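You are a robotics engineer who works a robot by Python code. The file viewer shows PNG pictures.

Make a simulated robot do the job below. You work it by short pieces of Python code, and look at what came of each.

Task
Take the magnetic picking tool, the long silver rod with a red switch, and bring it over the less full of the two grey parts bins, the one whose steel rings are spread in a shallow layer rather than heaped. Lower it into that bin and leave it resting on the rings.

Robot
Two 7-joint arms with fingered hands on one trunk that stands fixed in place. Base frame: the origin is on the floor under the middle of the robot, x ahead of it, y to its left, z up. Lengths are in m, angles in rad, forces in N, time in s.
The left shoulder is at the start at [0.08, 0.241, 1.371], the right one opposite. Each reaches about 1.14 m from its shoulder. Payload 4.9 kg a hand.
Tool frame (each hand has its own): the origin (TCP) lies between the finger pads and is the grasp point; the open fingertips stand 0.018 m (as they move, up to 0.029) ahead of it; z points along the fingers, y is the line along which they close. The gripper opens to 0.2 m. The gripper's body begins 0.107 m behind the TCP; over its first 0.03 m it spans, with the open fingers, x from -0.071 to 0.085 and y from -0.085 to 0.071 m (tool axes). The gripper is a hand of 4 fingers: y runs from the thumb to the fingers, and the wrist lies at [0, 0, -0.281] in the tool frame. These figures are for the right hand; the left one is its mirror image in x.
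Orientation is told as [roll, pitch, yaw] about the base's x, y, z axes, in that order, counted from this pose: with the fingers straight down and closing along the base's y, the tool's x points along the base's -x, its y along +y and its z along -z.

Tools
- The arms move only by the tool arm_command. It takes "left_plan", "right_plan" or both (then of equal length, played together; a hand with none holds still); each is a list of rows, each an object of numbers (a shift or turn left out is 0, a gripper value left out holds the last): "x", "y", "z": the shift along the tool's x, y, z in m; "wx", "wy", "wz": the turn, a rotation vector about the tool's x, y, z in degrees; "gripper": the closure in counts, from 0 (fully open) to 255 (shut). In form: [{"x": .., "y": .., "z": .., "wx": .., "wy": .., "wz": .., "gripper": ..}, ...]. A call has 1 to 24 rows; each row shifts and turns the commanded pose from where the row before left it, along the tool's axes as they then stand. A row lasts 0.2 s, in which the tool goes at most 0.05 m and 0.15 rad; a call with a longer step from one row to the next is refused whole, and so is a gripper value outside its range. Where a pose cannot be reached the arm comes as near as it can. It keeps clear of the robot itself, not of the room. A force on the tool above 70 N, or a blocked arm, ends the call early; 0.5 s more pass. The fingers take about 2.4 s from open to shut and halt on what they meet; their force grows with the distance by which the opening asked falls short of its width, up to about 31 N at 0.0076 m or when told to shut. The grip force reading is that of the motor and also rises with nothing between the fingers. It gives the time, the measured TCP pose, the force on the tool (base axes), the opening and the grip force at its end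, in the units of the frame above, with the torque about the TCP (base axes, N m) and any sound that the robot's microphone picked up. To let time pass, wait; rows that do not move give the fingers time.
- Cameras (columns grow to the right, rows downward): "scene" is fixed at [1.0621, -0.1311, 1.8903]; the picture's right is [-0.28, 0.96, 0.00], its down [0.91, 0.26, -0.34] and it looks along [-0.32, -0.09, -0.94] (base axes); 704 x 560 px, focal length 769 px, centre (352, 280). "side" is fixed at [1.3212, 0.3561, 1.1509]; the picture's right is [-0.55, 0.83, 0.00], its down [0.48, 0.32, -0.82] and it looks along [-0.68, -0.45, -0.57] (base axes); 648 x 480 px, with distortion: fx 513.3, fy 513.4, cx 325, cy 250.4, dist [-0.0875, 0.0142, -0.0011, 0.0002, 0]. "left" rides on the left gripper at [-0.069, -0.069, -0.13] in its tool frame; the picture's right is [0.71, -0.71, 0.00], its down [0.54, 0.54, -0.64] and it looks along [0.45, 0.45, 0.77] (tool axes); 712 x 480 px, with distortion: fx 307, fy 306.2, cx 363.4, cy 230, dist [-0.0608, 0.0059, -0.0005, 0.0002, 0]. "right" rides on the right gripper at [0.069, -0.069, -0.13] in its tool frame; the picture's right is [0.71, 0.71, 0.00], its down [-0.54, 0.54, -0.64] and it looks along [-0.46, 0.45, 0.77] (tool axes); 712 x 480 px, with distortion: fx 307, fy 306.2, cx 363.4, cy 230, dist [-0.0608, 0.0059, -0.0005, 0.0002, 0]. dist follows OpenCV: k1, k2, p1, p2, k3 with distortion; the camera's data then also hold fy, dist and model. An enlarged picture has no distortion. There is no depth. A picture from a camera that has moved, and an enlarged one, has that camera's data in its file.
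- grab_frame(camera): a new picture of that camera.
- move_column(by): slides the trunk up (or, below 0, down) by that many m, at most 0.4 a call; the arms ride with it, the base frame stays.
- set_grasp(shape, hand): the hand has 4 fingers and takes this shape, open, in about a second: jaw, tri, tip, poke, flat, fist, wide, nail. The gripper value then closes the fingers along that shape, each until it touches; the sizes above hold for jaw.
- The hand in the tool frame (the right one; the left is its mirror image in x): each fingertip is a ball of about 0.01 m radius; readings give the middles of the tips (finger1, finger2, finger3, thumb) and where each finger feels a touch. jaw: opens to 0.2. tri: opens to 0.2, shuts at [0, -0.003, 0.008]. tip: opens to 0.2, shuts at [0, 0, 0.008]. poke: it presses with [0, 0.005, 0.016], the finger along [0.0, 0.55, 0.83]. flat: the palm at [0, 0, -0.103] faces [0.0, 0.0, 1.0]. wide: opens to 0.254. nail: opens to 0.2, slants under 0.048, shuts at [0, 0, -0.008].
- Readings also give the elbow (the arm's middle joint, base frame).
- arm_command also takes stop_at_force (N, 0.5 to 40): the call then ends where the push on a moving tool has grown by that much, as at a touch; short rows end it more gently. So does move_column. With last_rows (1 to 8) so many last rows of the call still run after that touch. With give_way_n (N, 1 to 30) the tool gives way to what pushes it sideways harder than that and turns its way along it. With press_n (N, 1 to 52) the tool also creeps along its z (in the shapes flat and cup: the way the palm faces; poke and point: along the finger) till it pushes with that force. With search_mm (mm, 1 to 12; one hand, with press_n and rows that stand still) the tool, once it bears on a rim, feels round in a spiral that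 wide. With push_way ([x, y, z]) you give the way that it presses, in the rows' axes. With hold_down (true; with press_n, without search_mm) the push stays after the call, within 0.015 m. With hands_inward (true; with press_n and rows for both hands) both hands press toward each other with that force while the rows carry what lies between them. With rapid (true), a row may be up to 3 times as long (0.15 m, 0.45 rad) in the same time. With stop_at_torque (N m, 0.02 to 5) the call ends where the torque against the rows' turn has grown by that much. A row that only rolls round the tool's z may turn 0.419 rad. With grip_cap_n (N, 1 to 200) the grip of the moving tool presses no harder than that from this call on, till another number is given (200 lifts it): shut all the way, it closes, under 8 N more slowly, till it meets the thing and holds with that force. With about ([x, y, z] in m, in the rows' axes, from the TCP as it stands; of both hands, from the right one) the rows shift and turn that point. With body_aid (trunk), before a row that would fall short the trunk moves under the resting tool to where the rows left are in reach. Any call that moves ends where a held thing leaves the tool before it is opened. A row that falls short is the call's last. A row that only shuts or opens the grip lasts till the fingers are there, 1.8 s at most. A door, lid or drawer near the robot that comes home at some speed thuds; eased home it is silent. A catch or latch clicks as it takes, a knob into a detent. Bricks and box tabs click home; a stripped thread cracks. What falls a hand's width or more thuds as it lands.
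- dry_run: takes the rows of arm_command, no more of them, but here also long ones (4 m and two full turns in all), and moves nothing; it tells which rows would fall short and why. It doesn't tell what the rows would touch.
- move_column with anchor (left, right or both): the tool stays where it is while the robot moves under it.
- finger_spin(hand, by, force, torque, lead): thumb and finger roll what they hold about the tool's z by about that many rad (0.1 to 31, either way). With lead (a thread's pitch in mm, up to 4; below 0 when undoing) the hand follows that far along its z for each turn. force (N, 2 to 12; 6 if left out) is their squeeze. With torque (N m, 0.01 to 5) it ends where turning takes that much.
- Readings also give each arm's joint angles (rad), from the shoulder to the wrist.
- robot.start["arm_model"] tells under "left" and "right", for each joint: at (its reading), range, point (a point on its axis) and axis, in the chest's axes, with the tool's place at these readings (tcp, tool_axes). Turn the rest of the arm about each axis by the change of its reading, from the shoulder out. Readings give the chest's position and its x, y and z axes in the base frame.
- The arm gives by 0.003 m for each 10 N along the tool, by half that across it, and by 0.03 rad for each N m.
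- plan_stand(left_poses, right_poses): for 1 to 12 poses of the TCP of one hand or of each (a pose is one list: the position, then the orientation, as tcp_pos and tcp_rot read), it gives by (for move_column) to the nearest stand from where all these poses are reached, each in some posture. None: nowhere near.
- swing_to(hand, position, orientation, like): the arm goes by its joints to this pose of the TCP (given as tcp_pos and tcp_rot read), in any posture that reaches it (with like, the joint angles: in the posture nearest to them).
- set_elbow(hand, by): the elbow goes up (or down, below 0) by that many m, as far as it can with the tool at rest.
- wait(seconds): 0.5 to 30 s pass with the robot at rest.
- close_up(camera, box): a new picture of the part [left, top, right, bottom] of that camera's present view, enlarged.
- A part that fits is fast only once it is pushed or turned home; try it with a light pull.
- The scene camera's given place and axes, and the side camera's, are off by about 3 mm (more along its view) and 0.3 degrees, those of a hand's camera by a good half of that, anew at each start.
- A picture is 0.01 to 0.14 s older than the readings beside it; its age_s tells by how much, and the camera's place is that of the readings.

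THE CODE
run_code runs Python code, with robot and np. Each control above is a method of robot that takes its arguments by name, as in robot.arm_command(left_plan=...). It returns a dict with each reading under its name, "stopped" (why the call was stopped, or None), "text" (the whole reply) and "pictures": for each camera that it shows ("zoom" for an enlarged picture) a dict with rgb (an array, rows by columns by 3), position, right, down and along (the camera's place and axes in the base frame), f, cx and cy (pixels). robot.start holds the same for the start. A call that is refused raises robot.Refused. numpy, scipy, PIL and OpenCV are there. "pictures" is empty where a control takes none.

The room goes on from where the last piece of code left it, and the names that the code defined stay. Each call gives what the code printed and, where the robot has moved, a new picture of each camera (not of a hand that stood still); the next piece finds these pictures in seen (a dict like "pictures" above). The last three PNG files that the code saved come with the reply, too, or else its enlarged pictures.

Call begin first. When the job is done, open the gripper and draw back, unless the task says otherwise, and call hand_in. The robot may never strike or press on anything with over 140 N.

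Request:
begin()

```text
The code runs in /workdir/runs/start0.
t: 0.0
left_tcp_pos: [0.4014, 0.0636, 0.7235]
left_tcp_rot: [0.001, 0.003, 0.0]
left_wrist_force: [0.0, -0.1, -0.7]
left_moment: [0.0, -0.01, -0.04]
left_grip_width: 0.2
left_gripper_force: 0.0
left_shape: jaw
left_fingertips: [[-0.1101, 0.0007, 0.0076], [-0.0005, 0.1092, 0.008], [0.1101, -0.0001, 0.0077], [-0.0002, -0.1095, 0.0075]]
left_joint angles: [-0.145, -0.197, -0.304, 2.058, -0.061, -1.868, 1.995]
left_elbow: [0.0295, 0.239, 0.9244]
right_tcp_pos: [0.4722, -0.7671, 0.7688]
right_tcp_rot: [0.001, 0.001, 0.0]
right_wrist_force: [-0.1, -0.7, 0.3]
right_moment: [-0.01, -0.01, 0.02]
right_grip_width: 0.1999
right_gripper_force: 0.1
right_shape: jaw
right_fingertips: [[0.1094, 0.0004, 0.0076], [0.001, 0.1095, 0.0078], [-0.1088, 0.0003, 0.0077], [0.0, -0.1098, 0.0077]]
right_joint angles: [1.299, 0.529, -0.572, 1.339, 0.284, -1.785, -2.299]
right_elbow: [0.1686, -0.481, 1.0015]
trunk travel left (down, up): [-0.389, 0.451]
chest position: [0.0019, -0.0024, 1.3705]
chest axes: [[1.0, 0.0, -0.0022], [0.0, 1.0, 0.0022], [0.0022, -0.0022, 1.0]]
at 0 s; pictures: scene, right, left, side
```

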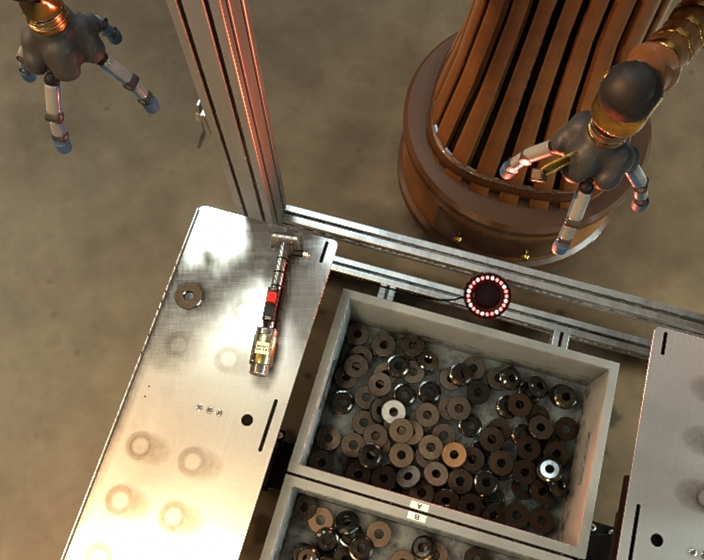

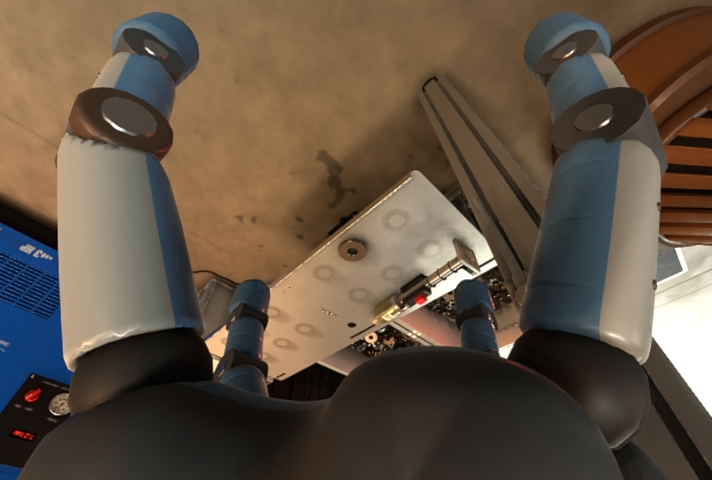

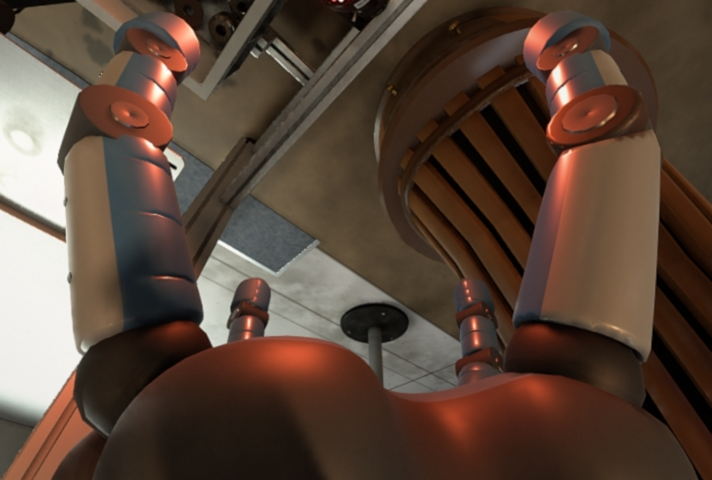

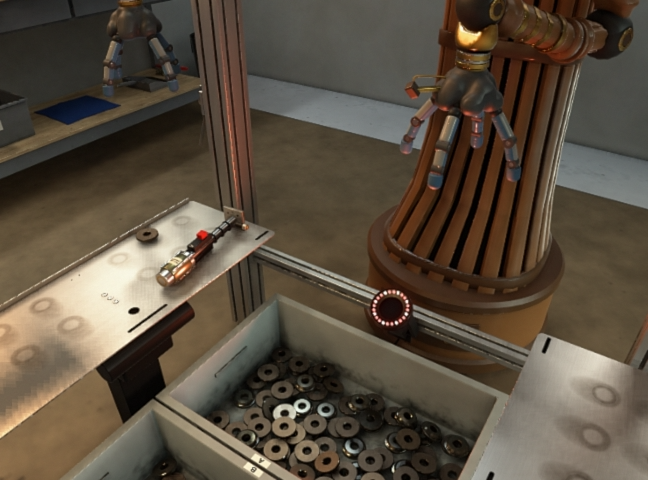

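```python
from PIL import Image
import os
print(robot.start.keys())
for k,v in robot.start['pictures'].items():
    print(k,{a:b for a,b in v.items() if a!='rgb'})
print(robot.start['arm_model'])
r=robot.close_up(camera='scene',box=[210,215,350,390])
z1=r['pictures']['zoom'];print({a:b for a,b in z1.items() if a!='rgb'})
r=robot.close_up(camera='side',box=[140,190,280,300])
z2=r['pictures']['zoom'];print({a:b for a,b in z2.items() if a!='rgb'})
r=robot.close_up(camera='right',box=[360,220,500,340])
z3=r['pictures']['zoom'];print({a:b for a,b in z3.items() if a!='rgb'})
```

```text
dict_keys(['stopped', 'text', 't', 'left_tcp_pos', 'left_tcp_rot', 'left_wrist_force', 'left_moment', 'left_grip_width', 'left_gripper_force', 'left_shape', 'left_fingertips', 'left_joint angles', 'left_elbow', 'right_tcp_pos', 'right_tcp_rot', 'right_wrist_force', 'right_moment', 'right_grip_width', 'right_gripper_force', 'right_shape', 'right_fingertips', 'right_joint angles', 'right_elbow', 'trunk travel left (down, up)', 'chest position', 'chest axes', 'pictures', 'arm_model'])
scene {'position': array([ 1.0621, -0.1311,  1.8903]), 'right': array([-0.2766,  0.961 ,  0.    ]), 'down': array([ 0.9051,  0.2605, -0.3362]), 'along': array([-0.3231, -0.093 , -0.9418]), 'f': 769.3, 'cx': 352.0, 'cy': 280.0, 'age_s': 0.105}
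right {'position': array([ 0.402 , -0.8355,  0.8981]), 'right': array([-7.069e-01,  7.073e-01,  7.000e-04]), 'down': array([0.5423, 0.5413, 0.6426]), 'along': array([ 0.4542,  0.4546, -0.7662]), 'f': 307.0, 'cx': 363.4, 'cy': 230.0, 'fy': 306.2, 'dist': array([-0.0608,  0.0059, -0.0005,  0.0002,  0.    ]), 'model': 'radial', 'age_s': 0.109}
left {'position': array([ 0.4705, -0.0044,  0.8534]), 'right': array([-0.7064, -0.7078,  0.001 ]), 'down': array([-0.5413,  0.5412,  0.6435]), 'along': array([-0.4561,  0.454 , -0.7654]), 'f': 307.0, 'cx': 363.4, 'cy': 230.0, 'fy': 306.2, 'dist': array([-0.0608,  0.0059, -0.0005,  0.0002,  0.    ]), 'model': 'radial', 'age_s': 0.125}
side {'position': array([1.3212, 0.3561, 1.1509]), 'right': array([-0.5507,  0.8347,  0.    ]), 'down': array([ 0.4774,  0.315 , -0.8203]), 'along': array([-0.6847, -0.4518, -0.5719]), 'f': 513.3, 'cx': 325.0, 'cy': 250.4, 'fy': 513.4, 'dist': array([-0.0875,  0.0142, -0.0011,  0.0002,  0.    ]), 'model': 'radial', 'age_s': 0.124}
{'left': {'at': [-0.14434, -0.19687, -0.30351, 2.05722, -0.06056, -1.86698, 1.99526], 'range': [[-1.8675, 1.8675], [-1.15192, 2.16421], [-2.56563, 2.56563], [0.03491, 2.56563], [-2.86234, 2.86234], [-2.00713, 2.00713], [-3.00197, 3.00197]], 'point': [[0.0767, 0.2442, 0.1101], [0.0769, 0.244, -0.0002], [0.0513, 0.2475, -0.1319], [0.028, 0.2377, -0.4466], [0.1531, 0.1785, -0.4469], [0.3974, 0.0682, -0.3638], [0.3977, 0.0679, -0.4338]], 'axis': [[-0.0022, 0.0022, 1.0], [-0.1438, -0.9896, 0.0019], [0.1913, -0.026, 0.9812], [-0.4274, -0.9021, 0.0595], [-0.8706, 0.3929, -0.2963], [-0.4118, -0.9113, 0.0016], [-0.0035, 0.0034, 1.0]], 'slides': [False, False, False, False, False, False, False], 'tcp': [0.3984, 0.0672, -0.6445], 'tool_axes': [[-1.0, 0.0, -0.0035], [0.0, 1.0, -0.0034], [0.0035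, -0.0034, -1.0]]}, 'right': {'at': [1.29852, 0.52953, -0.57229, 1.33832, 0.28362, -1.78512, -2.29947], 'range': [[-1.8675, 1.8675], [-1.15192, 2.16421], [-2.56563, 2.56563], [0.03491, 2.56563], [-2.86234, 2.86234], [-2.00713, 2.00713], [-3.00197, 3.00197]], 'point': [[0.0767, -0.2377, 0.1112], [0.0769, -0.2379, 0.0008], [0.0954, -0.3034, -0.1148], [0.1682, -0.4792, -0.3668], [0.2631, -0.5795, -0.3769], [0.4675, -0.7619, -0.3158], [0.4678, -0.7621, -0.3858]], 'axis': [[0.0022, -0.0022, -1.0], [-0.9631, -0.269, -0.0016], [0.1378, -0.4884, -0.8617], [-0.6846, -0.6757, 0.2735], [0.7283, -0.6499, 0.2174], [-0.6659, -0.7461, 0.0003], [0.0035, -0.0035, -1.0]], 'slides': [False, False, False, False, False, False, False], 'tcp': [0.4685, -0.7629, -0.5965], 'tool_axes': [[-1.0, 0.0001, -0.0035], [0.0001, 1.0, -0.0035], [0.0035, -0.0035, -1.0]]}}
{'position': array([ 1.0621, -0.1311,  1.8903]), 'right': array([-0.2766,  0.961 ,  0.    ]), 'down': array([ 0.9051,  0.2605, -0.3362]), 'along': array([-0.3231, -0.093 , -0.9418]), 'f': 2461.7, 'cx': 582.4, 'cy': 208.0, 'age_s': 0.105}
{'position': array([1.3212, 0.3561, 1.1509]), 'right': array([-0.5507,  0.8347,  0.    ]), 'down': array([ 0.4774,  0.315 , -0.8203]), 'along': array([-0.6847, -0.4518, -0.5719]), 'f': 2218.0, 'cx': 826.2, 'cy': 263.7, 'age_s': 0.124}
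{'position': array([ 0.402 , -0.8355,  0.8981]), 'right': array([-7.069e-01,  7.073e-01,  7.000e-04]), 'down': array([0.5423, 0.5413, 0.6426]), 'along': array([ 0.4542,  0.4546, -0.7662]), 'f': 1203.9, 'cx': 89.4, 'cy': 39.4, 'age_s': 0.109}
at 0 s; pictures: 002_zoom.png, 003_zoom.png, 004_zoom.png
```

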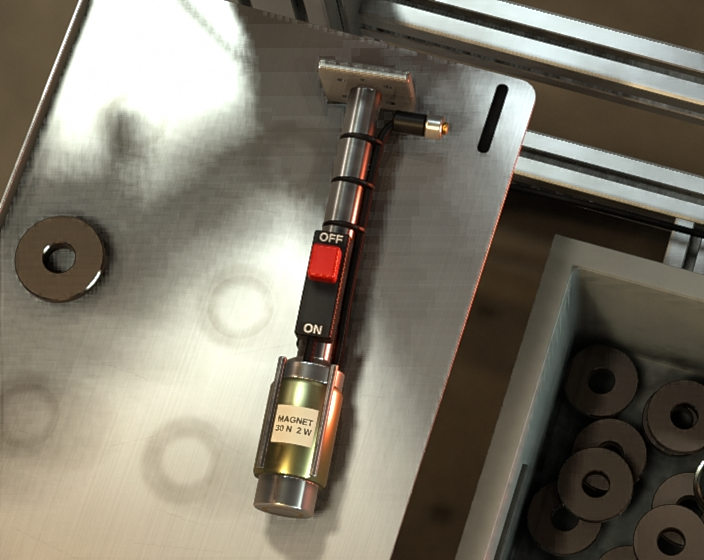

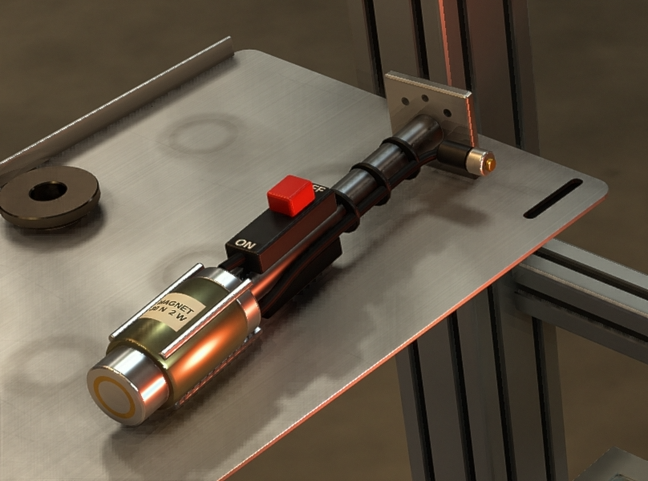

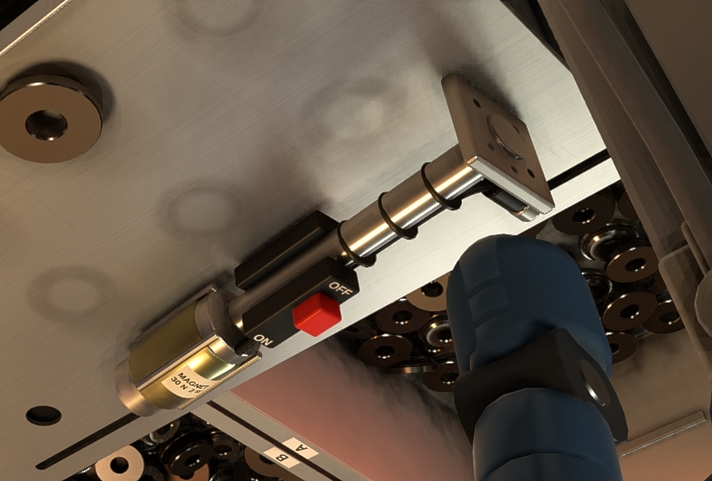

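```python
import cv2
from scipy.spatial.transform import Rotation as Rot
np.set_printoptions(precision=4,suppress=True)
def ray(c,u,v):
    if 'dist' in c and c.get('dist') is not None:
        K=np.array([[c['f'],0,c['cx']],[0,c.get('fy',c['f']),c['cy']],[0,0,1]])
        x,y=cv2.undistortPoints(np.array([[[u,v]]],float),K,np.array(c['dist']))[0,0]
    else:
        x=(u-c['cx'])/c['f'];y=(v-c['cy'])/c['f']
    d=x*np.array(c['right'])+y*np.array(c['down'])+np.array(c['along'])
    return np.array(c['position']),d/np.linalg.norm(d)
def tri(*obs):
    A=np.zeros((3,3));b=np.zeros(3);rs=[]
    for c,u,v in obs:
        o,d=ray(c,u,v);M=np.eye(3)-np.outer(d,d);A+=M;b+=M@o;rs.append((o,M))
    p=np.linalg.solve(A,b)
    return p,[round(float(np.linalg.norm(M@(p-o))),4) for o,M in rs]
def onz(c,u,v,z):
    o,d=ray(c,u,v);return o+d*(z-o[2])/d[2]
def proj(c,p):
    q=np.array(p)-np.array(c['position']);x=q@c['right']/(q@c['along']);y=q@c['down']/(q@c['along'])
    if c.get('dist') is not None:
        k1,k2,p1,p2,k3=c['dist'];r2=x*x+y*y;s=1+k1*r2+k2*r2*r2+k3*r2**3
        x,y=x*s+2*p1*x*y+p2*(r2+2*x*x),y*s+p1*(r2+2*y*y)+2*p2*x*y
    return np.array([c['f']*x+c['cx'],c.get('fy',c['f'])*y+c['cy']])
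S=robot.start['pictures']
print('red',tri((z1,324,262),(z2,289,187),(z3,319,316)))
print('ring',tri((z1,59,257),(z2,48,190),(z3,46,124)))
print('label',tri((z1,294,425),(z2,176,313),(z3,185,384)))
print('conn',tri((z1,446,127),(z2,488,163)))
print('plate top a',tri((z1,320,62),(z2,388,73)))
print('plate top b',tri((z1,412,73),(z2,473,93)))
print('slot end',tri((z1,501,88),(z2,579,181)))
print('slot end2',tri((z1,484,150),(z2,527,215)))
print('face',tri((z1,282,512),(z2,113,396)))
print('binA corner near-right',tri((S['scene'],344,289),(S['side'],279,295)))
print('binA corner near-left',tri((S['scene'],620,364),(S['side'],510,396)))
print('binA corner far-right',tri((S['scene'],287,472),(S['side'],155,397)))
print('label AB',tri((S['scene'],417,511),(S['side'],256,465)))
print('white ring',tri((S['scene'],393,411),(S['side'],285,411)))
r=robot.close_up(camera='scene',box=[260,270,640,560]);z4=r['pictures']['zoom']
r=robot.close_up(camera='side',box=[50,280,350,480]);z5=r['pictures']['zoom']
r=robot.close_up(camera='scene',box=[260,440,460,560]);z6=r['pictures']['zoom']
```

```text
red (array([ 0.6692, -0.4043,  0.5265]), [0.0031, 0.0024, 0.0015])
ring (array([ 0.699 , -0.5664,  0.4842]), [0.0029, 0.0021, 0.001])
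label (array([ 0.7658, -0.3919,  0.5118]), [0.0033, 0.0009, 0.0038])
conn (array([ 0.5607, -0.3644,  0.5004]), [0.0034, 0.0034])
plate top a (array([ 0.5504, -0.4446,  0.5265]), [0.0026, 0.0026])
plate top b (array([ 0.5422, -0.3891,  0.5274]), [0.0024, 0.0024])
slot end (array([ 0.5138, -0.3429,  0.4704]), [0.0014, 0.0014])
slot end2 (array([ 0.5586, -0.3417,  0.4731]), [0.003, 0.003])
face (array([ 0.8119, -0.3853,  0.4937]), [0.0024, 0.0024])
binA corner near-right (array([ 0.5439, -0.2981,  0.3084]), [0.0004, 0.0004])
binA corner near-left (array([0.5475, 0.3018, 0.3165]), [0.0019, 0.0019])
binA corner far-right (array([ 0.951 , -0.299 ,  0.3221]), [0.0021, 0.0021])
label AB (array([ 0.9519, -0.0326,  0.3186]), [0.0029, 0.0029])
white ring (array([ 0.7503, -0.1279,  0.1863]), [0.0019, 0.0019])
at 0 s; pictures: 005_zoom.png, 006_zoom.png, 007_zoom.png
```

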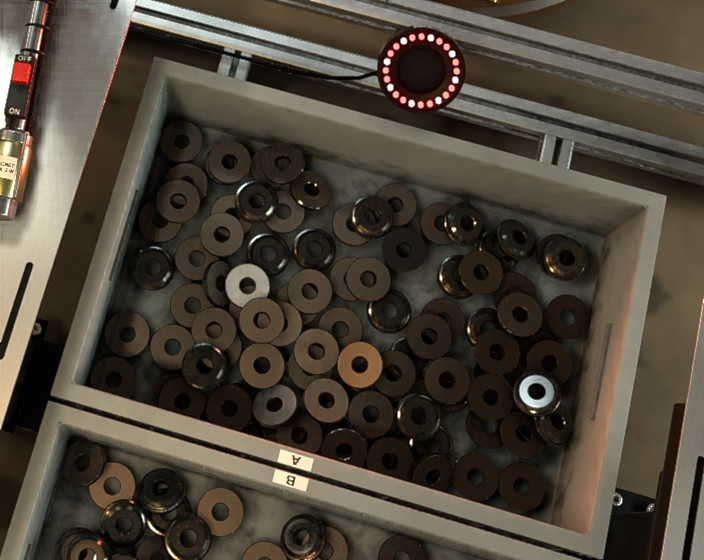

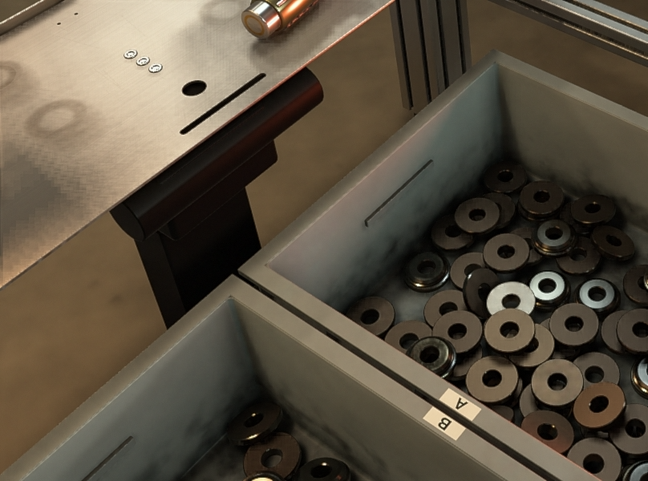

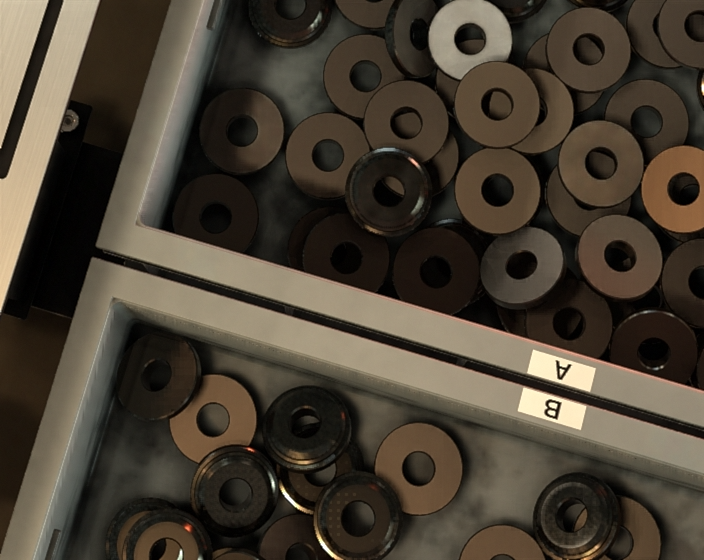

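```python
R0=np.diag([-1.,1.,-1.])
def rpy2R(rpy): return Rot.from_euler('xyz',rpy).as_matrix()@R0
def R2rpy(R): return Rot.from_matrix(R@R0.T).as_euler('xyz')
for nm in ['scene','side','right','left']:
    Image.fromarray(S[nm]['rgb']).save(f's0_{nm}.png')
# post edges: azimuth rays
def hray(c,u,v):
    o,d=ray(c,u,v);return o[:2],d[:2]/np.linalg.norm(d[:2])
def inter(a,b):
    t=np.linalg.solve(np.c_[a[1],-b[1]],b[0]-a[0]);return a[0]+t[0]*a[1]
sl=hray(S['scene'],168,0);sr=hray(S['scene'],243,0)
dl=hray(S['side'],191,0);dr=hray(S['side'],239,0)
for a in (sl,sr):
    for b in (dl,dr): print(inter(a,b))
print(onz(S['scene'],205,0,0.9),onz(S['scene'],205,0,1.0))
print('ringlight',tri((S['scene'],487,295),(S['side'],391,307)))
print('left table corner',tri((S['scene'],657,328),(S['side'],540,334)))
print('right table corner',tri((S['scene'],200,207),(S['side'],190,200)))
print('rail',tri((S['scene'],286,206),(S['side'],262,246)))
r=robot.close_up(camera='scene',box=[130,0,370,260])
r=robot.close_up(camera='side',box=[150,0,330,330])
r=robot.close_up(camera='left',box=[140,0,440,300])
for n in os.listdir('.'):
    if n.startswith('s0_'): os.remove(n)
```

```text
[ 0.4837 -0.5431]
[-0.227  -1.0493]
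[ 0.6789 -0.3335]
[ 0.3982 -0.4818]
[ 0.3374 -0.58    0.9   ] [ 0.4106 -0.5347  1.    ]
ringlight (array([ 0.4988, -0.0039,  0.3773]), [0.002, 0.002])
left table corner (array([0.5073, 0.3162, 0.467 ]), [0.0027, 0.0027])
right table corner (array([ 0.5134, -0.6105,  0.4761]), [0.0024, 0.0024])
rail (array([ 0.3872, -0.4815,  0.3016]), [0.0002, 0.0002])
at 0 s; pictures: 008_zoom.png, 009_zoom.png, 010_zoom.png
```

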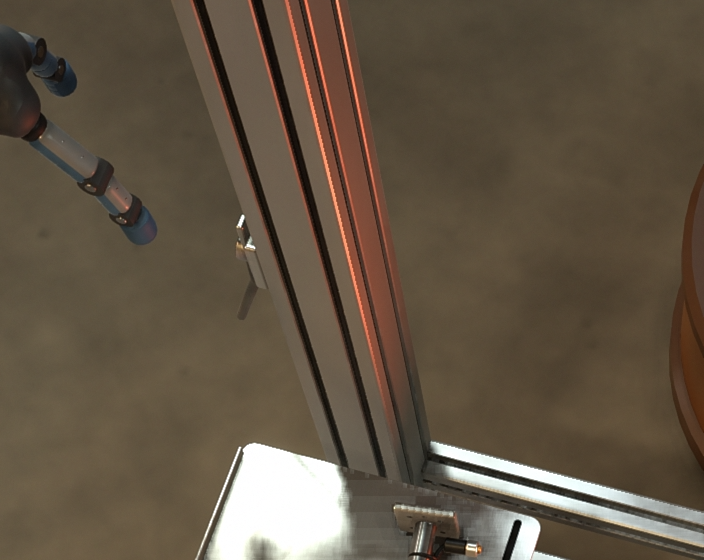

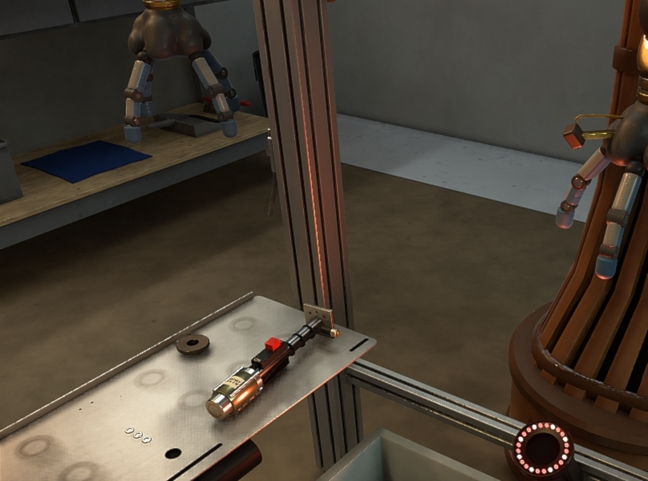

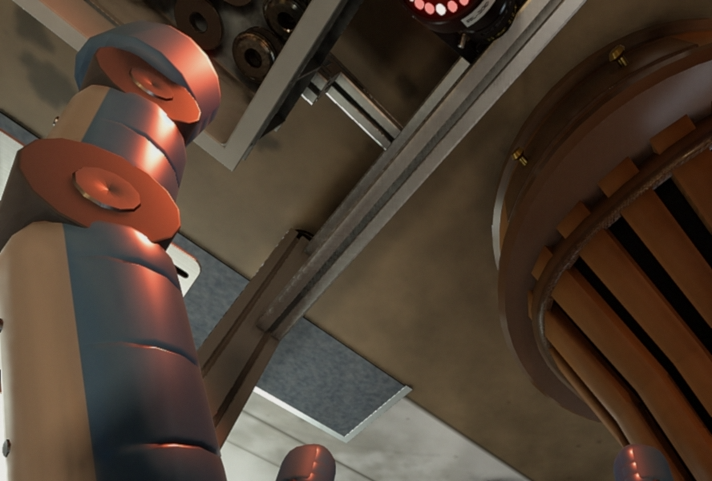

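```python
last=dict(robot.start)
def upd(r):
    last.update({k:v for k,v in r.items() if k!='pictures'});return r
def pose(h): return np.array(last[h+'_tcp_pos'],float),rpy2R(last[h+'_tcp_rot'])
def rows_to(p0,Ra,p1,Rb,step=0.04,astep=0.12,n=None,grip=None):
    p0=np.array(p0,float);p1=np.array(p1,float)
    rv=Rot.from_matrix(Ra.T@Rb).as_rotvec()
    if n is None: n=max(1,int(np.ceil(max(np.linalg.norm(p1-p0)/step,np.linalg.norm(rv)/astep))))
    rows=[];R=Ra.copy()
    for i in range(n):
        d=R.T@((p1-p0)/n);w=np.degrees(rv/n)
        row=dict(x=float(d[0]),y=float(d[1]),z=float(d[2]),wx=float(w[0]),wy=float(w[1]),wz=float(w[2]))
        if grip is not None: row['gripper']=grip
        rows.append(row);R=R@Rot.from_rotvec(rv/n).as_matrix()
    return rows
def show(h):
    print(h,'t',last['t'],'pos',last[h+'_tcp_pos'],'rot',last[h+'_tcp_rot'],'F',last[h+'_wrist_force'],'M',last[h+'_moment'],'w',last[h+'_grip_width'],'gf',last[h+'_gripper_force'],'\n  q',last[h+'_joint angles'],'elbow',last[h+'_elbow'],'chest',last.get('chest position'),'stopped',last['stopped'])
def go(h,p,R=None,step=0.04,astep=0.12,grip=None,**kw):
    p0,Ra=pose(h)
    if R is None:R=Ra
    rows=rows_to(p0,Ra,p,R,step,astep,grip=grip)
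    for i in range(0,len(rows),24):
        r=upd(robot.arm_command(**{h+'_plan':rows[i:i+24]},**kw))
        if r['stopped']: print(r['text']);break
    show(h);return r
def dry(h,p,R=None,step=0.04,astep=0.12):
    p0,Ra=pose(h)
    if R is None:R=Ra
    rows=rows_to(p0,Ra,p,R,step,astep)
    if len(rows)>24: rows=rows_to(p0,Ra,p,R,n=24)
    r=robot.dry_run(**{h+'_plan':rows});print(r['text']);return r
Rl=rpy2R([0,0,np.radians(-135)])
dry('left',[0.8,0.08,0.80],Rl)
r=go('left',[0.8,0.08,0.80],Rl)
print(r['text'])
```

```text
every row is in reach
left fingertips at the last pose, as now bent (base frame): [[0.722, 0.004, 0.795], [0.877, 0.004, 0.795], [0.877, 0.159, 0.795], [0.722, 0.159, 0.794]]
left t 4.6 pos [0.801, 0.0818, 0.8012] rot [-0.001, -0.002, -2.355] F [-0.3, -1.6, -0.8] M [0.03, -0.02, 0.0] w 0.2 gf 0.0 
  q [-0.01, 0.728, -0.407, 1.044, 0.271, -1.719, -0.421] elbow [0.4068, 0.2222, 1.0626] chest [0.006, -0.0032, 1.3712] stopped None
t: 4.6
left_tcp_pos: [0.801, 0.0818, 0.8012]
left_tcp_rot: [-0.001, -0.002, -2.355]
left_wrist_force: [-0.3, -1.6, -0.8]
left_moment: [0.03, -0.02, 0.0]
left_grip_width: 0.2
left_gripper_force: 0.0
left_shape: jaw
left_fingertips: [[-0.1101, 0.0007, 0.0076], [-0.0005, 0.1092, 0.008], [0.1101, -0.0001, 0.0077], [-0.0002, -0.1095, 0.0075]]
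left_joint angles: [-0.01, 0.728, -0.407, 1.044, 0.271, -1.719, -0.421]
left_elbow: [0.4068, 0.2222, 1.0626]
right_tcp_pos: [0.4722, -0.7674, 0.7691]
right_tcp_rot: [0.001, 0.001, 0.0]
right_wrist_force: [0.5, -1.0, 0.6]
right_moment: [-0.01, 0.0, 0.01]
right_grip_width: 0.1999
right_gripper_force: 0.1
right_shape: jaw
right_fingertips: [[0.1094, 0.0004, 0.0076], [0.001, 0.1095, 0.0078], [-0.1088, 0.0003, 0.0077], [0.0, -0.1098, 0.0077]]
right_joint angles: [1.302, 0.529, -0.571, 1.344, 0.284, -1.789, -2.302]
right_elbow: [0.1686, -0.481, 1.0015]
left joints allow a turn about the tool's z of: [2.793, -3.665]
trunk travel left (down, up): [-0.389, 0.451]
chest position: [0.006, -0.0032, 1.3712]
chest axes: [[1.0, 0.0001, -0.0041], [-0.0001, 1.0, 0.0023], [0.0041, -0.0023, 1.0]]
at 5 s; pictures: scene, left, side
```

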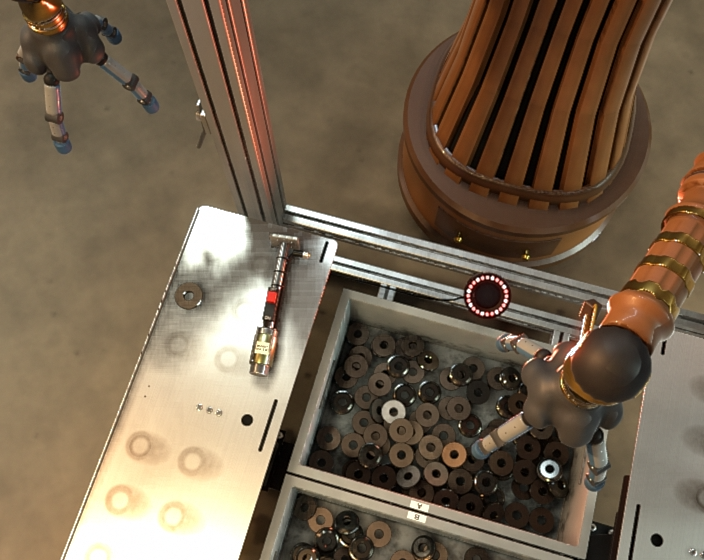

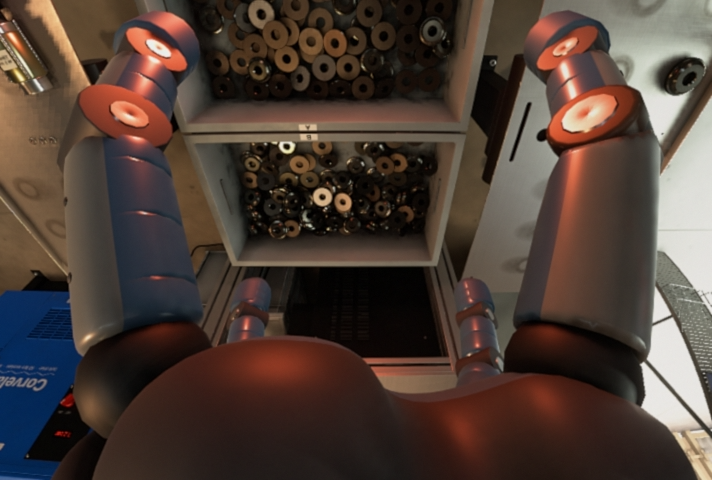

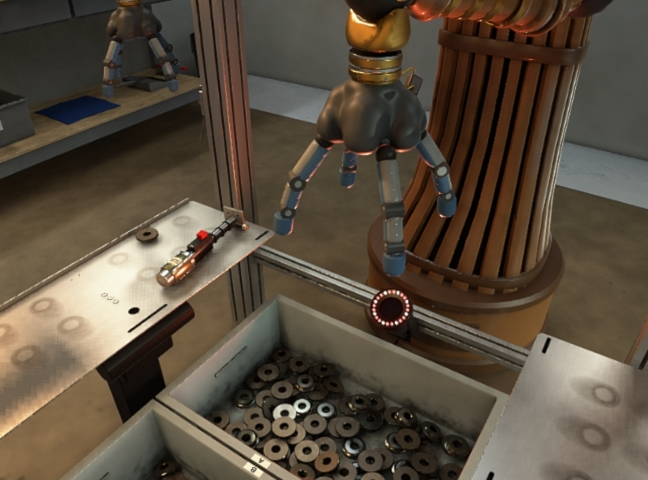

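```python
L1=seen['left']
r=robot.close_up(camera='left',box=[200,115,470,275]);zB=r['pictures']['zoom']
r=robot.close_up(camera='left',box=[190,0,490,150]);zA=r['pictures']['zoom']
```

```text
at 5 s; pictures: 014_zoom.png, 015_zoom.png
```

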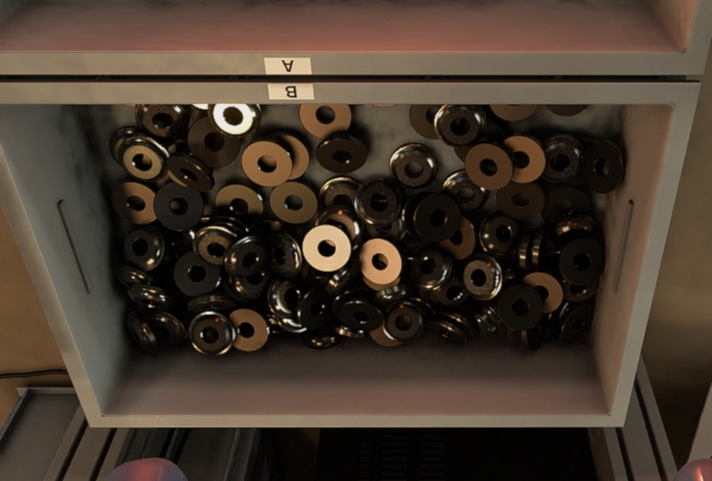

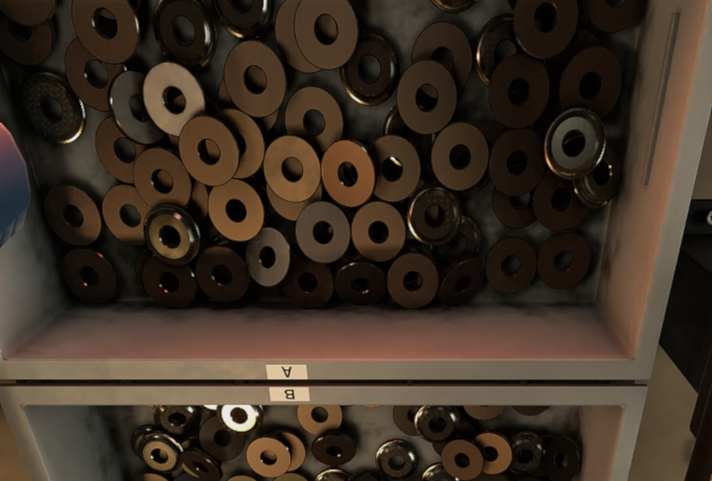

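```python
dry('left',[0.88,-0.14,0.80],Rl)
r=go('left',[0.88,-0.14,0.80],Rl)
L2=robot.grab_frame(camera='left')['pictures']['left']
pts=np.array([proj(L2,p) for p in [(0.95,-0.3,0.32),(0.95,0.3,0.32),(1.36,0.3,0.32),(1.36,-0.3,0.32)]])
print(pts)
r=robot.close_up(camera='left',box=[270,70,560,260]);zB2=r['pictures']['zoom']
```

```text
left hand would fall short: row 4, 5, 6 (row 4: the arm is stretched; short by 0.021 m and 0.0 rad; no clear posture reaches the last pose from here; with body_aid the robot looks for a place from which the rows are in reach)
left fingertips at the last pose, as now bent (base frame): [[0.8, -0.218, 0.794], [0.956, -0.218, 0.795], [0.956, -0.063, 0.795], [0.8, -0.063, 0.794]]
left t 6.3 pos [0.8489, -0.0476, 0.7997] rot [0.001, 0.002, -2.357] F [-0.5, 0.3, 0.1] M [-0.01, -0.03, -0.05] w 0.2 gf 0.1 
  q [-0.321, 1.136, -0.36, 0.216, 0.332, -1.332, -0.386] elbow [0.4761, 0.0945, 1.2201] chest [0.0072, -0.0038, 1.3717] stopped None
[[235.31   106.7166]
 [538.2539 107.7598]
 [486.478  254.277 ]
 [273.5895 254.5445]]
at 6 s; pictures: scene, left, side, 019_zoom.png
```

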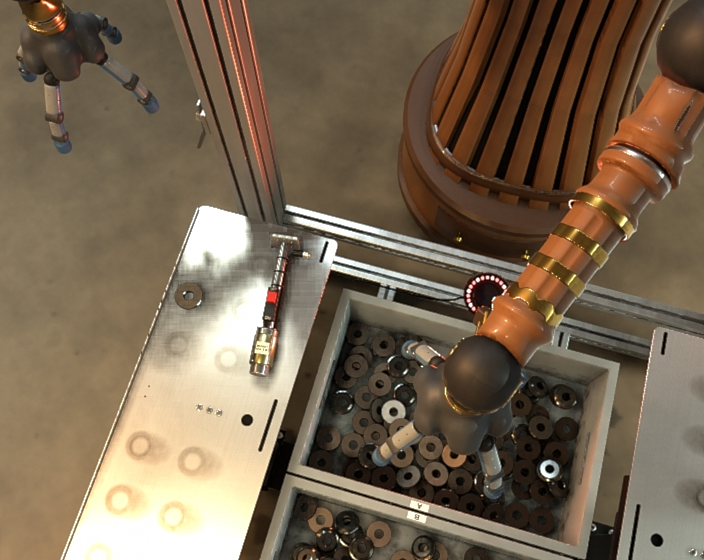

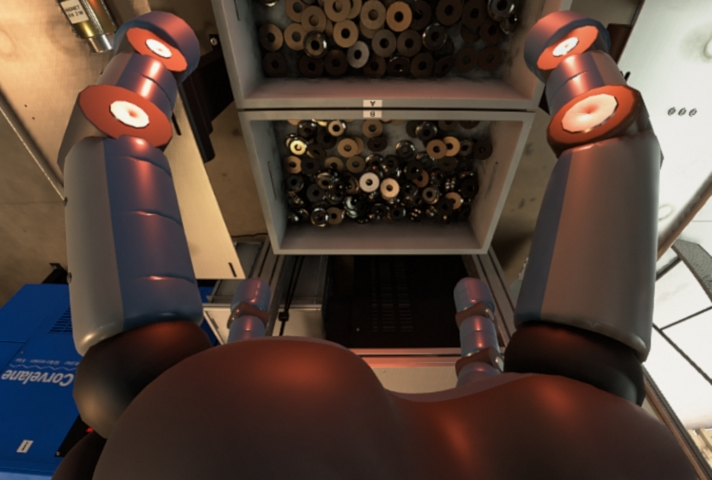

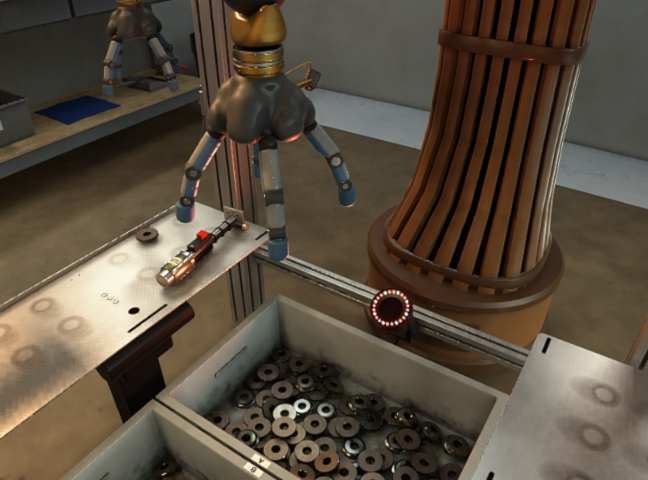

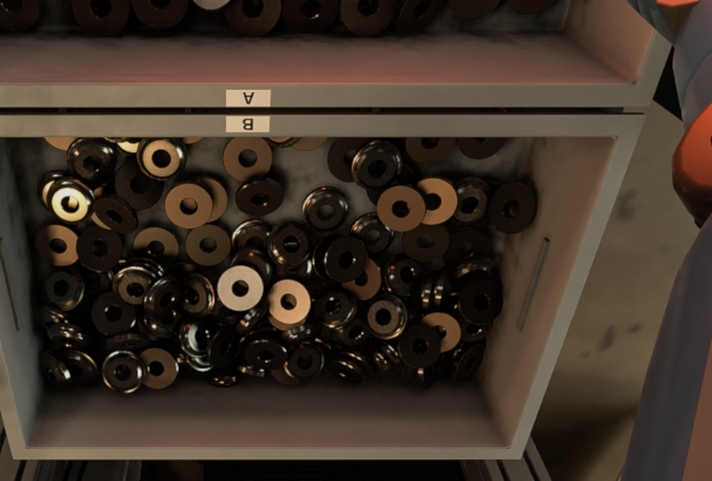

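```python
for nm,a,b in [('white',(326,248),(240,288)),('pink',(380,262),(288,302)),('far',(246,330),(157,368)),('far2',(211,333),(122,371)),('r',(542,293),(440,332)),('dark',(519,307),(418,346)),('bare',(413,164),(325,208)),('c',(266,163),(187,205)),('d',(480,276),(385,316)),('e',(403,322),(302,361)),('lab',(291,92),(248,124))]:
    print('B',nm,tri((zB,*a),(zB2,*b)))
for nm,a,b,c in [('white',(247,286),(511,301),(173,97)),('orange',(360,365),(599,404),(348,173)),('x',(261,319),(510,330),(208,150)),('y',(316,350),(557,382),(292,167)),('z',(261,366),(492,380),(234,208)),('corner',(126,334),(371,317),(72,214)),('dk',(152,266),(426,270),(54,106))]:
    print('A',nm,tri((z4,*a),(z5,*b),(zA,*c)))
for h in ['left','right']:
  for yaw in [0,np.pi]:
    for P in ([[0.70,-0.40,0.50,0,0,yaw]],[[0.70,-0.1,0.21,0,0,yaw]],[[0.70,-0.40,0.50,0,0,yaw],[0.70,-0.1,0.21,0,0,yaw]]):
        try:
            r=robot.plan_stand(**{h+'_poses':P});print(h,P,r['text'])
        except Exception as e: print(h,P,e)
```

```text
B white (array([ 1.1833, -0.0324,  0.2208]), [0.0018, 0.0018])
B pink (array([1.2094, 0.0239, 0.2092]), [0.0016, 0.0016])
B far (array([ 1.2846, -0.1309,  0.2369]), [0.0016, 0.0016])
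B far2 (array([ 1.296 , -0.1748,  0.2284]), [0.0014, 0.0014])
B r (array([1.2464, 0.206 , 0.2168]), [0.0017, 0.0017])
B dark (array([1.2599, 0.1802, 0.226 ]), [0.002, 0.002])
B bare (array([1.1084, 0.0615, 0.1742]), [0.0023, 0.0023])
B c (array([ 1.098 , -0.0903,  0.1905]), [0.0015, 0.0015])
B d (array([1.2156, 0.1343, 0.228 ]), [0.0023, 0.0023])
B e (array([1.3008, 0.047 , 0.2021]), [0.0015, 0.0015])
B lab (array([ 0.963 , -0.0303,  0.3273]), [0.0014, 0.0014])
A white (array([ 0.7527, -0.1271,  0.1835]), [0.0029, 0.0022, 0.0011])
A orange (array([0.8076, 0.0235, 0.1927]), [0.0035, 0.0022, 0.0018])
A x (array([ 0.7891, -0.1008,  0.1953]), [0.0037, 0.0023, 0.0019])
A y (array([ 0.8042, -0.0293,  0.1816]), [0.0041, 0.0027, 0.0016])
A z (array([ 0.8386, -0.0874,  0.1801]), [0.0033, 0.0022, 0.0024])
A corner (array([ 0.8455, -0.2502,  0.1688]), [0.0025, 0.0018, 0.0012])
A dk (array([ 0.7595, -0.2437,  0.1627]), [0.0046, 0.0033, 0.0018])
left [[0.7, -0.4, 0.5, 0, 0, 0]] by: None
left [[0.7, -0.1, 0.21, 0, 0, 0]] by: None
left [[0.7, -0.4, 0.5, 0, 0, 0], [0.7, -0.1, 0.21, 0, 0, 0]] by: None
left [[0.7, -0.4, 0.5, 0, 0, 3.141592653589793]] by: None
left [[0.7, -0.1, 0.21, 0, 0, 3.141592653589793]] by: None
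left [[0.7, -0.4, 0.5, 0, 0, 3.141592653589793], [0.7, -0.1, 0.21, 0, 0, 3.141592653589793]] by: None
right [[0.7, -0.4, 0.5, 0, 0, 0]] by: -0.3
right [[0.7, -0.1, 0.21, 0, 0, 0]] by: None
right [[0.7, -0.4, 0.5, 0, 0, 0], [0.7, -0.1, 0.21, 0, 0, 0]] by: None
right [[0.7, -0.4, 0.5, 0, 0, 3.141592653589793]] by: -0.3
right [[0.7, -0.1, 0.21, 0, 0, 3.141592653589793]] by: None
right [[0.7, -0.4, 0.5, 0, 0, 3.141592653589793], [0.7, -0.1, 0.21, 0, 0, 3.141592653589793]] by: None
at 6 s; pictures: scene, side
```

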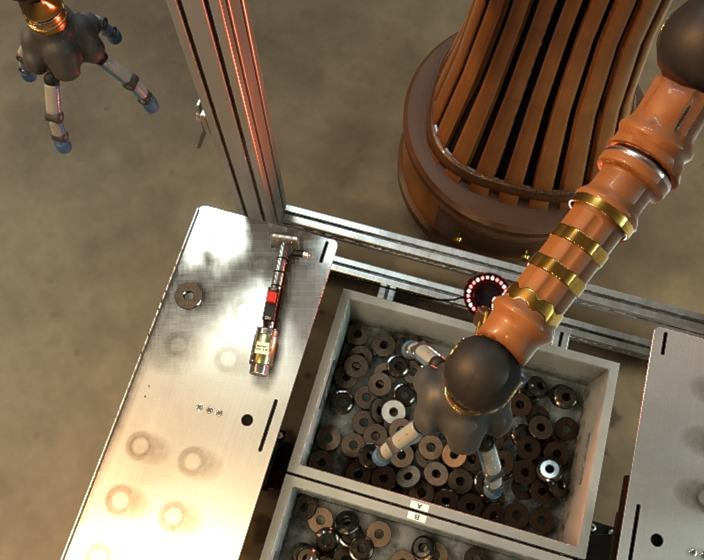

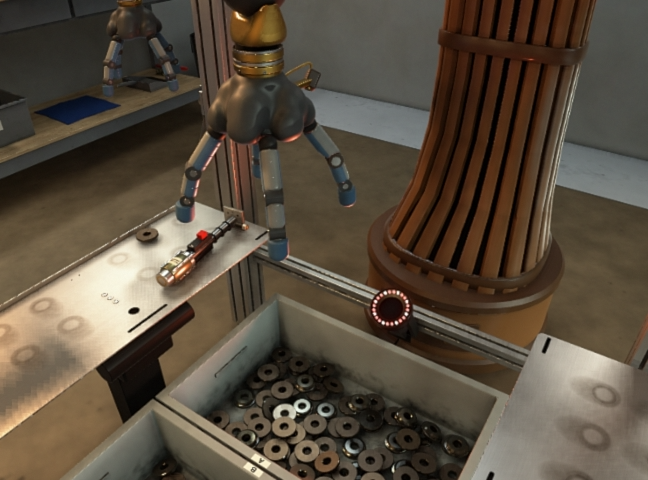

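```python
AM=robot.start['arm_model']
def fk(h,q,chest=None,axes=None):
    m=AM[h];Rr=np.eye(3);t=np.zeros(3);pts=[]
    for i in range(7):
        a=np.array(m['axis'][i]);a/=np.linalg.norm(a);p=np.array(m['point'][i])
        pts.append(Rr@p+t)
        Ri=Rot.from_rotvec(a*(q[i]-m['at'][i])).as_matrix()
        t=Rr@(p-Ri@p)+t;Rr=Rr@Ri
    tcp=Rr@np.array(m['tcp'])+t;Rt=Rr@np.array(m['tool_axes']).T
    c=np.array(last['chest position'] if chest is None else chest);A=np.array(last['chest axes'] if axes is None else axes).T
    return [A@p+c for p in pts],A@tcp+c,A@Rt
print(fk('left',last['left_joint angles']))
print('hook',tri((S['scene'],200,108),(S['side'],202,103)))
r=go('left',[0.60,0.12,0.86],Rl)
for sh in ['tri','tip','jaw']:
    r=upd(robot.set_grasp(shape=sh,hand='left'));print(sh,r['left_fingertips'],r['left_grip_width'])
    for g in (128,190,230):
        r=upd(robot.arm_command(left_plan=[dict(gripper=g)]));print(' ',g,r['left_fingertips'],r['left_grip_width'])
    if sh=='tri':
        Image.fromarray(robot.grab_frame(camera='side')['pictures']['side']['rgb']).save('tri_side.png')
        Image.fromarray(robot.grab_frame(camera='left')['pictures']['left']['rgb']).save('tri_left.png')
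```

```text
([array([0.0844, 0.2401, 1.4821]), array([0.0841, 0.2402, 1.3718]), array([0.1995, 0.2019, 1.3151]), array([0.4795, 0.0933, 1.2177]), array([0.5949, 0.0595, 1.1491]), array([ 0.8465, -0.0465,  1.0841]), array([ 0.8469, -0.0466,  1.0141])], array([ 0.8481, -0.0466,  0.8034]), array([[ 0.707 ,  0.7073,  0.0053],
       [ 0.7072, -0.707 , -0.0001],
       [ 0.0037,  0.0039, -1.    ]]))
hook (array([ 0.4346, -0.5932,  0.7253]), [0.0063, 0.0063])
left t 10.2 pos [0.5957, 0.1222, 0.8617] rot [-0.001, 0.002, -2.357] F [0.4, 0.9, -0.2] M [-0.03, 0.01, 0.01] w 0.2 gf 0.1 
  q [0.703, 0.545, -1.225, 1.894, 0.569, -2.019, -0.042] elbow [0.2898, 0.3676, 0.9939] chest [0.0046, -0.0025, 1.3706] stopped None
tri [[-0.1101, 0.0007, 0.0076], [-0.0005, 0.1092, 0.008], [0.1101, -0.0001, 0.0077], [-0.0002, -0.1095, 0.0075]] 0.2
  128 [[-0.057, 0.0005, 0.0076], [0.0003, 0.0565, 0.008], [0.057, 0.0, 0.0087], [0.0005, -0.058, 0.0071]] 0.0962
  190 [[-0.0346, 0.0005, 0.0079], [0.0004, 0.0356, 0.0075], [0.0354, 0.0001, 0.0084], [0.0005, -0.034, 0.0077]] 0.0517
  230 [[-0.0184, 0.0004, 0.0067], [0.0006, 0.0173, 0.0073], [0.0174, 0.0003, 0.007], [-0.0006, -0.0192, 0.007]] 0.0204
tip [[-0.1409, -0.0006, -0.0089], [0.0006, 0.1085, 0.0091], [0.1382, -0.0002, -0.0065], [-0.0003, -0.1092, 0.0085]] 0.191
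  128 [[-0.1416, 0.0003, -0.0104], [0.0003, 0.0558, 0.0078], [0.1464, 0.0, -0.0136], [0.0002, -0.0574, 0.0079]] 0.0948
  190 [[-0.1443, 0.0009, -0.0117], [0.0001, 0.0342, 0.0079], [0.1381, 0.0006, -0.0054], [-0.0004, -0.0347, 0.0074]] 0.0513
  230 [[-0.142, 0.0002, -0.009], [0.0005, 0.0159, 0.0062], [0.145, -0.0004, -0.0127], [0.0001, -0.0178, 0.007]] 0.0198
jaw [[-0.1112, 0.0, 0.0069], [0.0009, 0.1071, 0.0093], [0.1111, -0.0003, 0.0075], [0.0, -0.1088, 0.0087]] 0.1904
  128 [[-0.0595, -0.0001, 0.0079], [-0.0003, 0.0585, 0.0077], [0.0589, -0.0006, 0.0083], [0.0003, -0.0596, 0.0078]] 0.0995
  190 [[-0.0355, 0.0002, 0.0078], [0.0002, 0.0352, 0.0087], [0.0339, 0.0006, 0.0071], [0.0006, -0.0348, 0.0082]] 0.0513
  230 [[-0.0171, 0.0004, 0.008], [-0.0005, 0.0169, 0.007], [0.0176, 0.0001, 0.0072], [-0.0002, -0.0177, 0.0064]] 0.0202
at 30 s; pictures: scene, left, side, tri_side.png, tri_left.png
```

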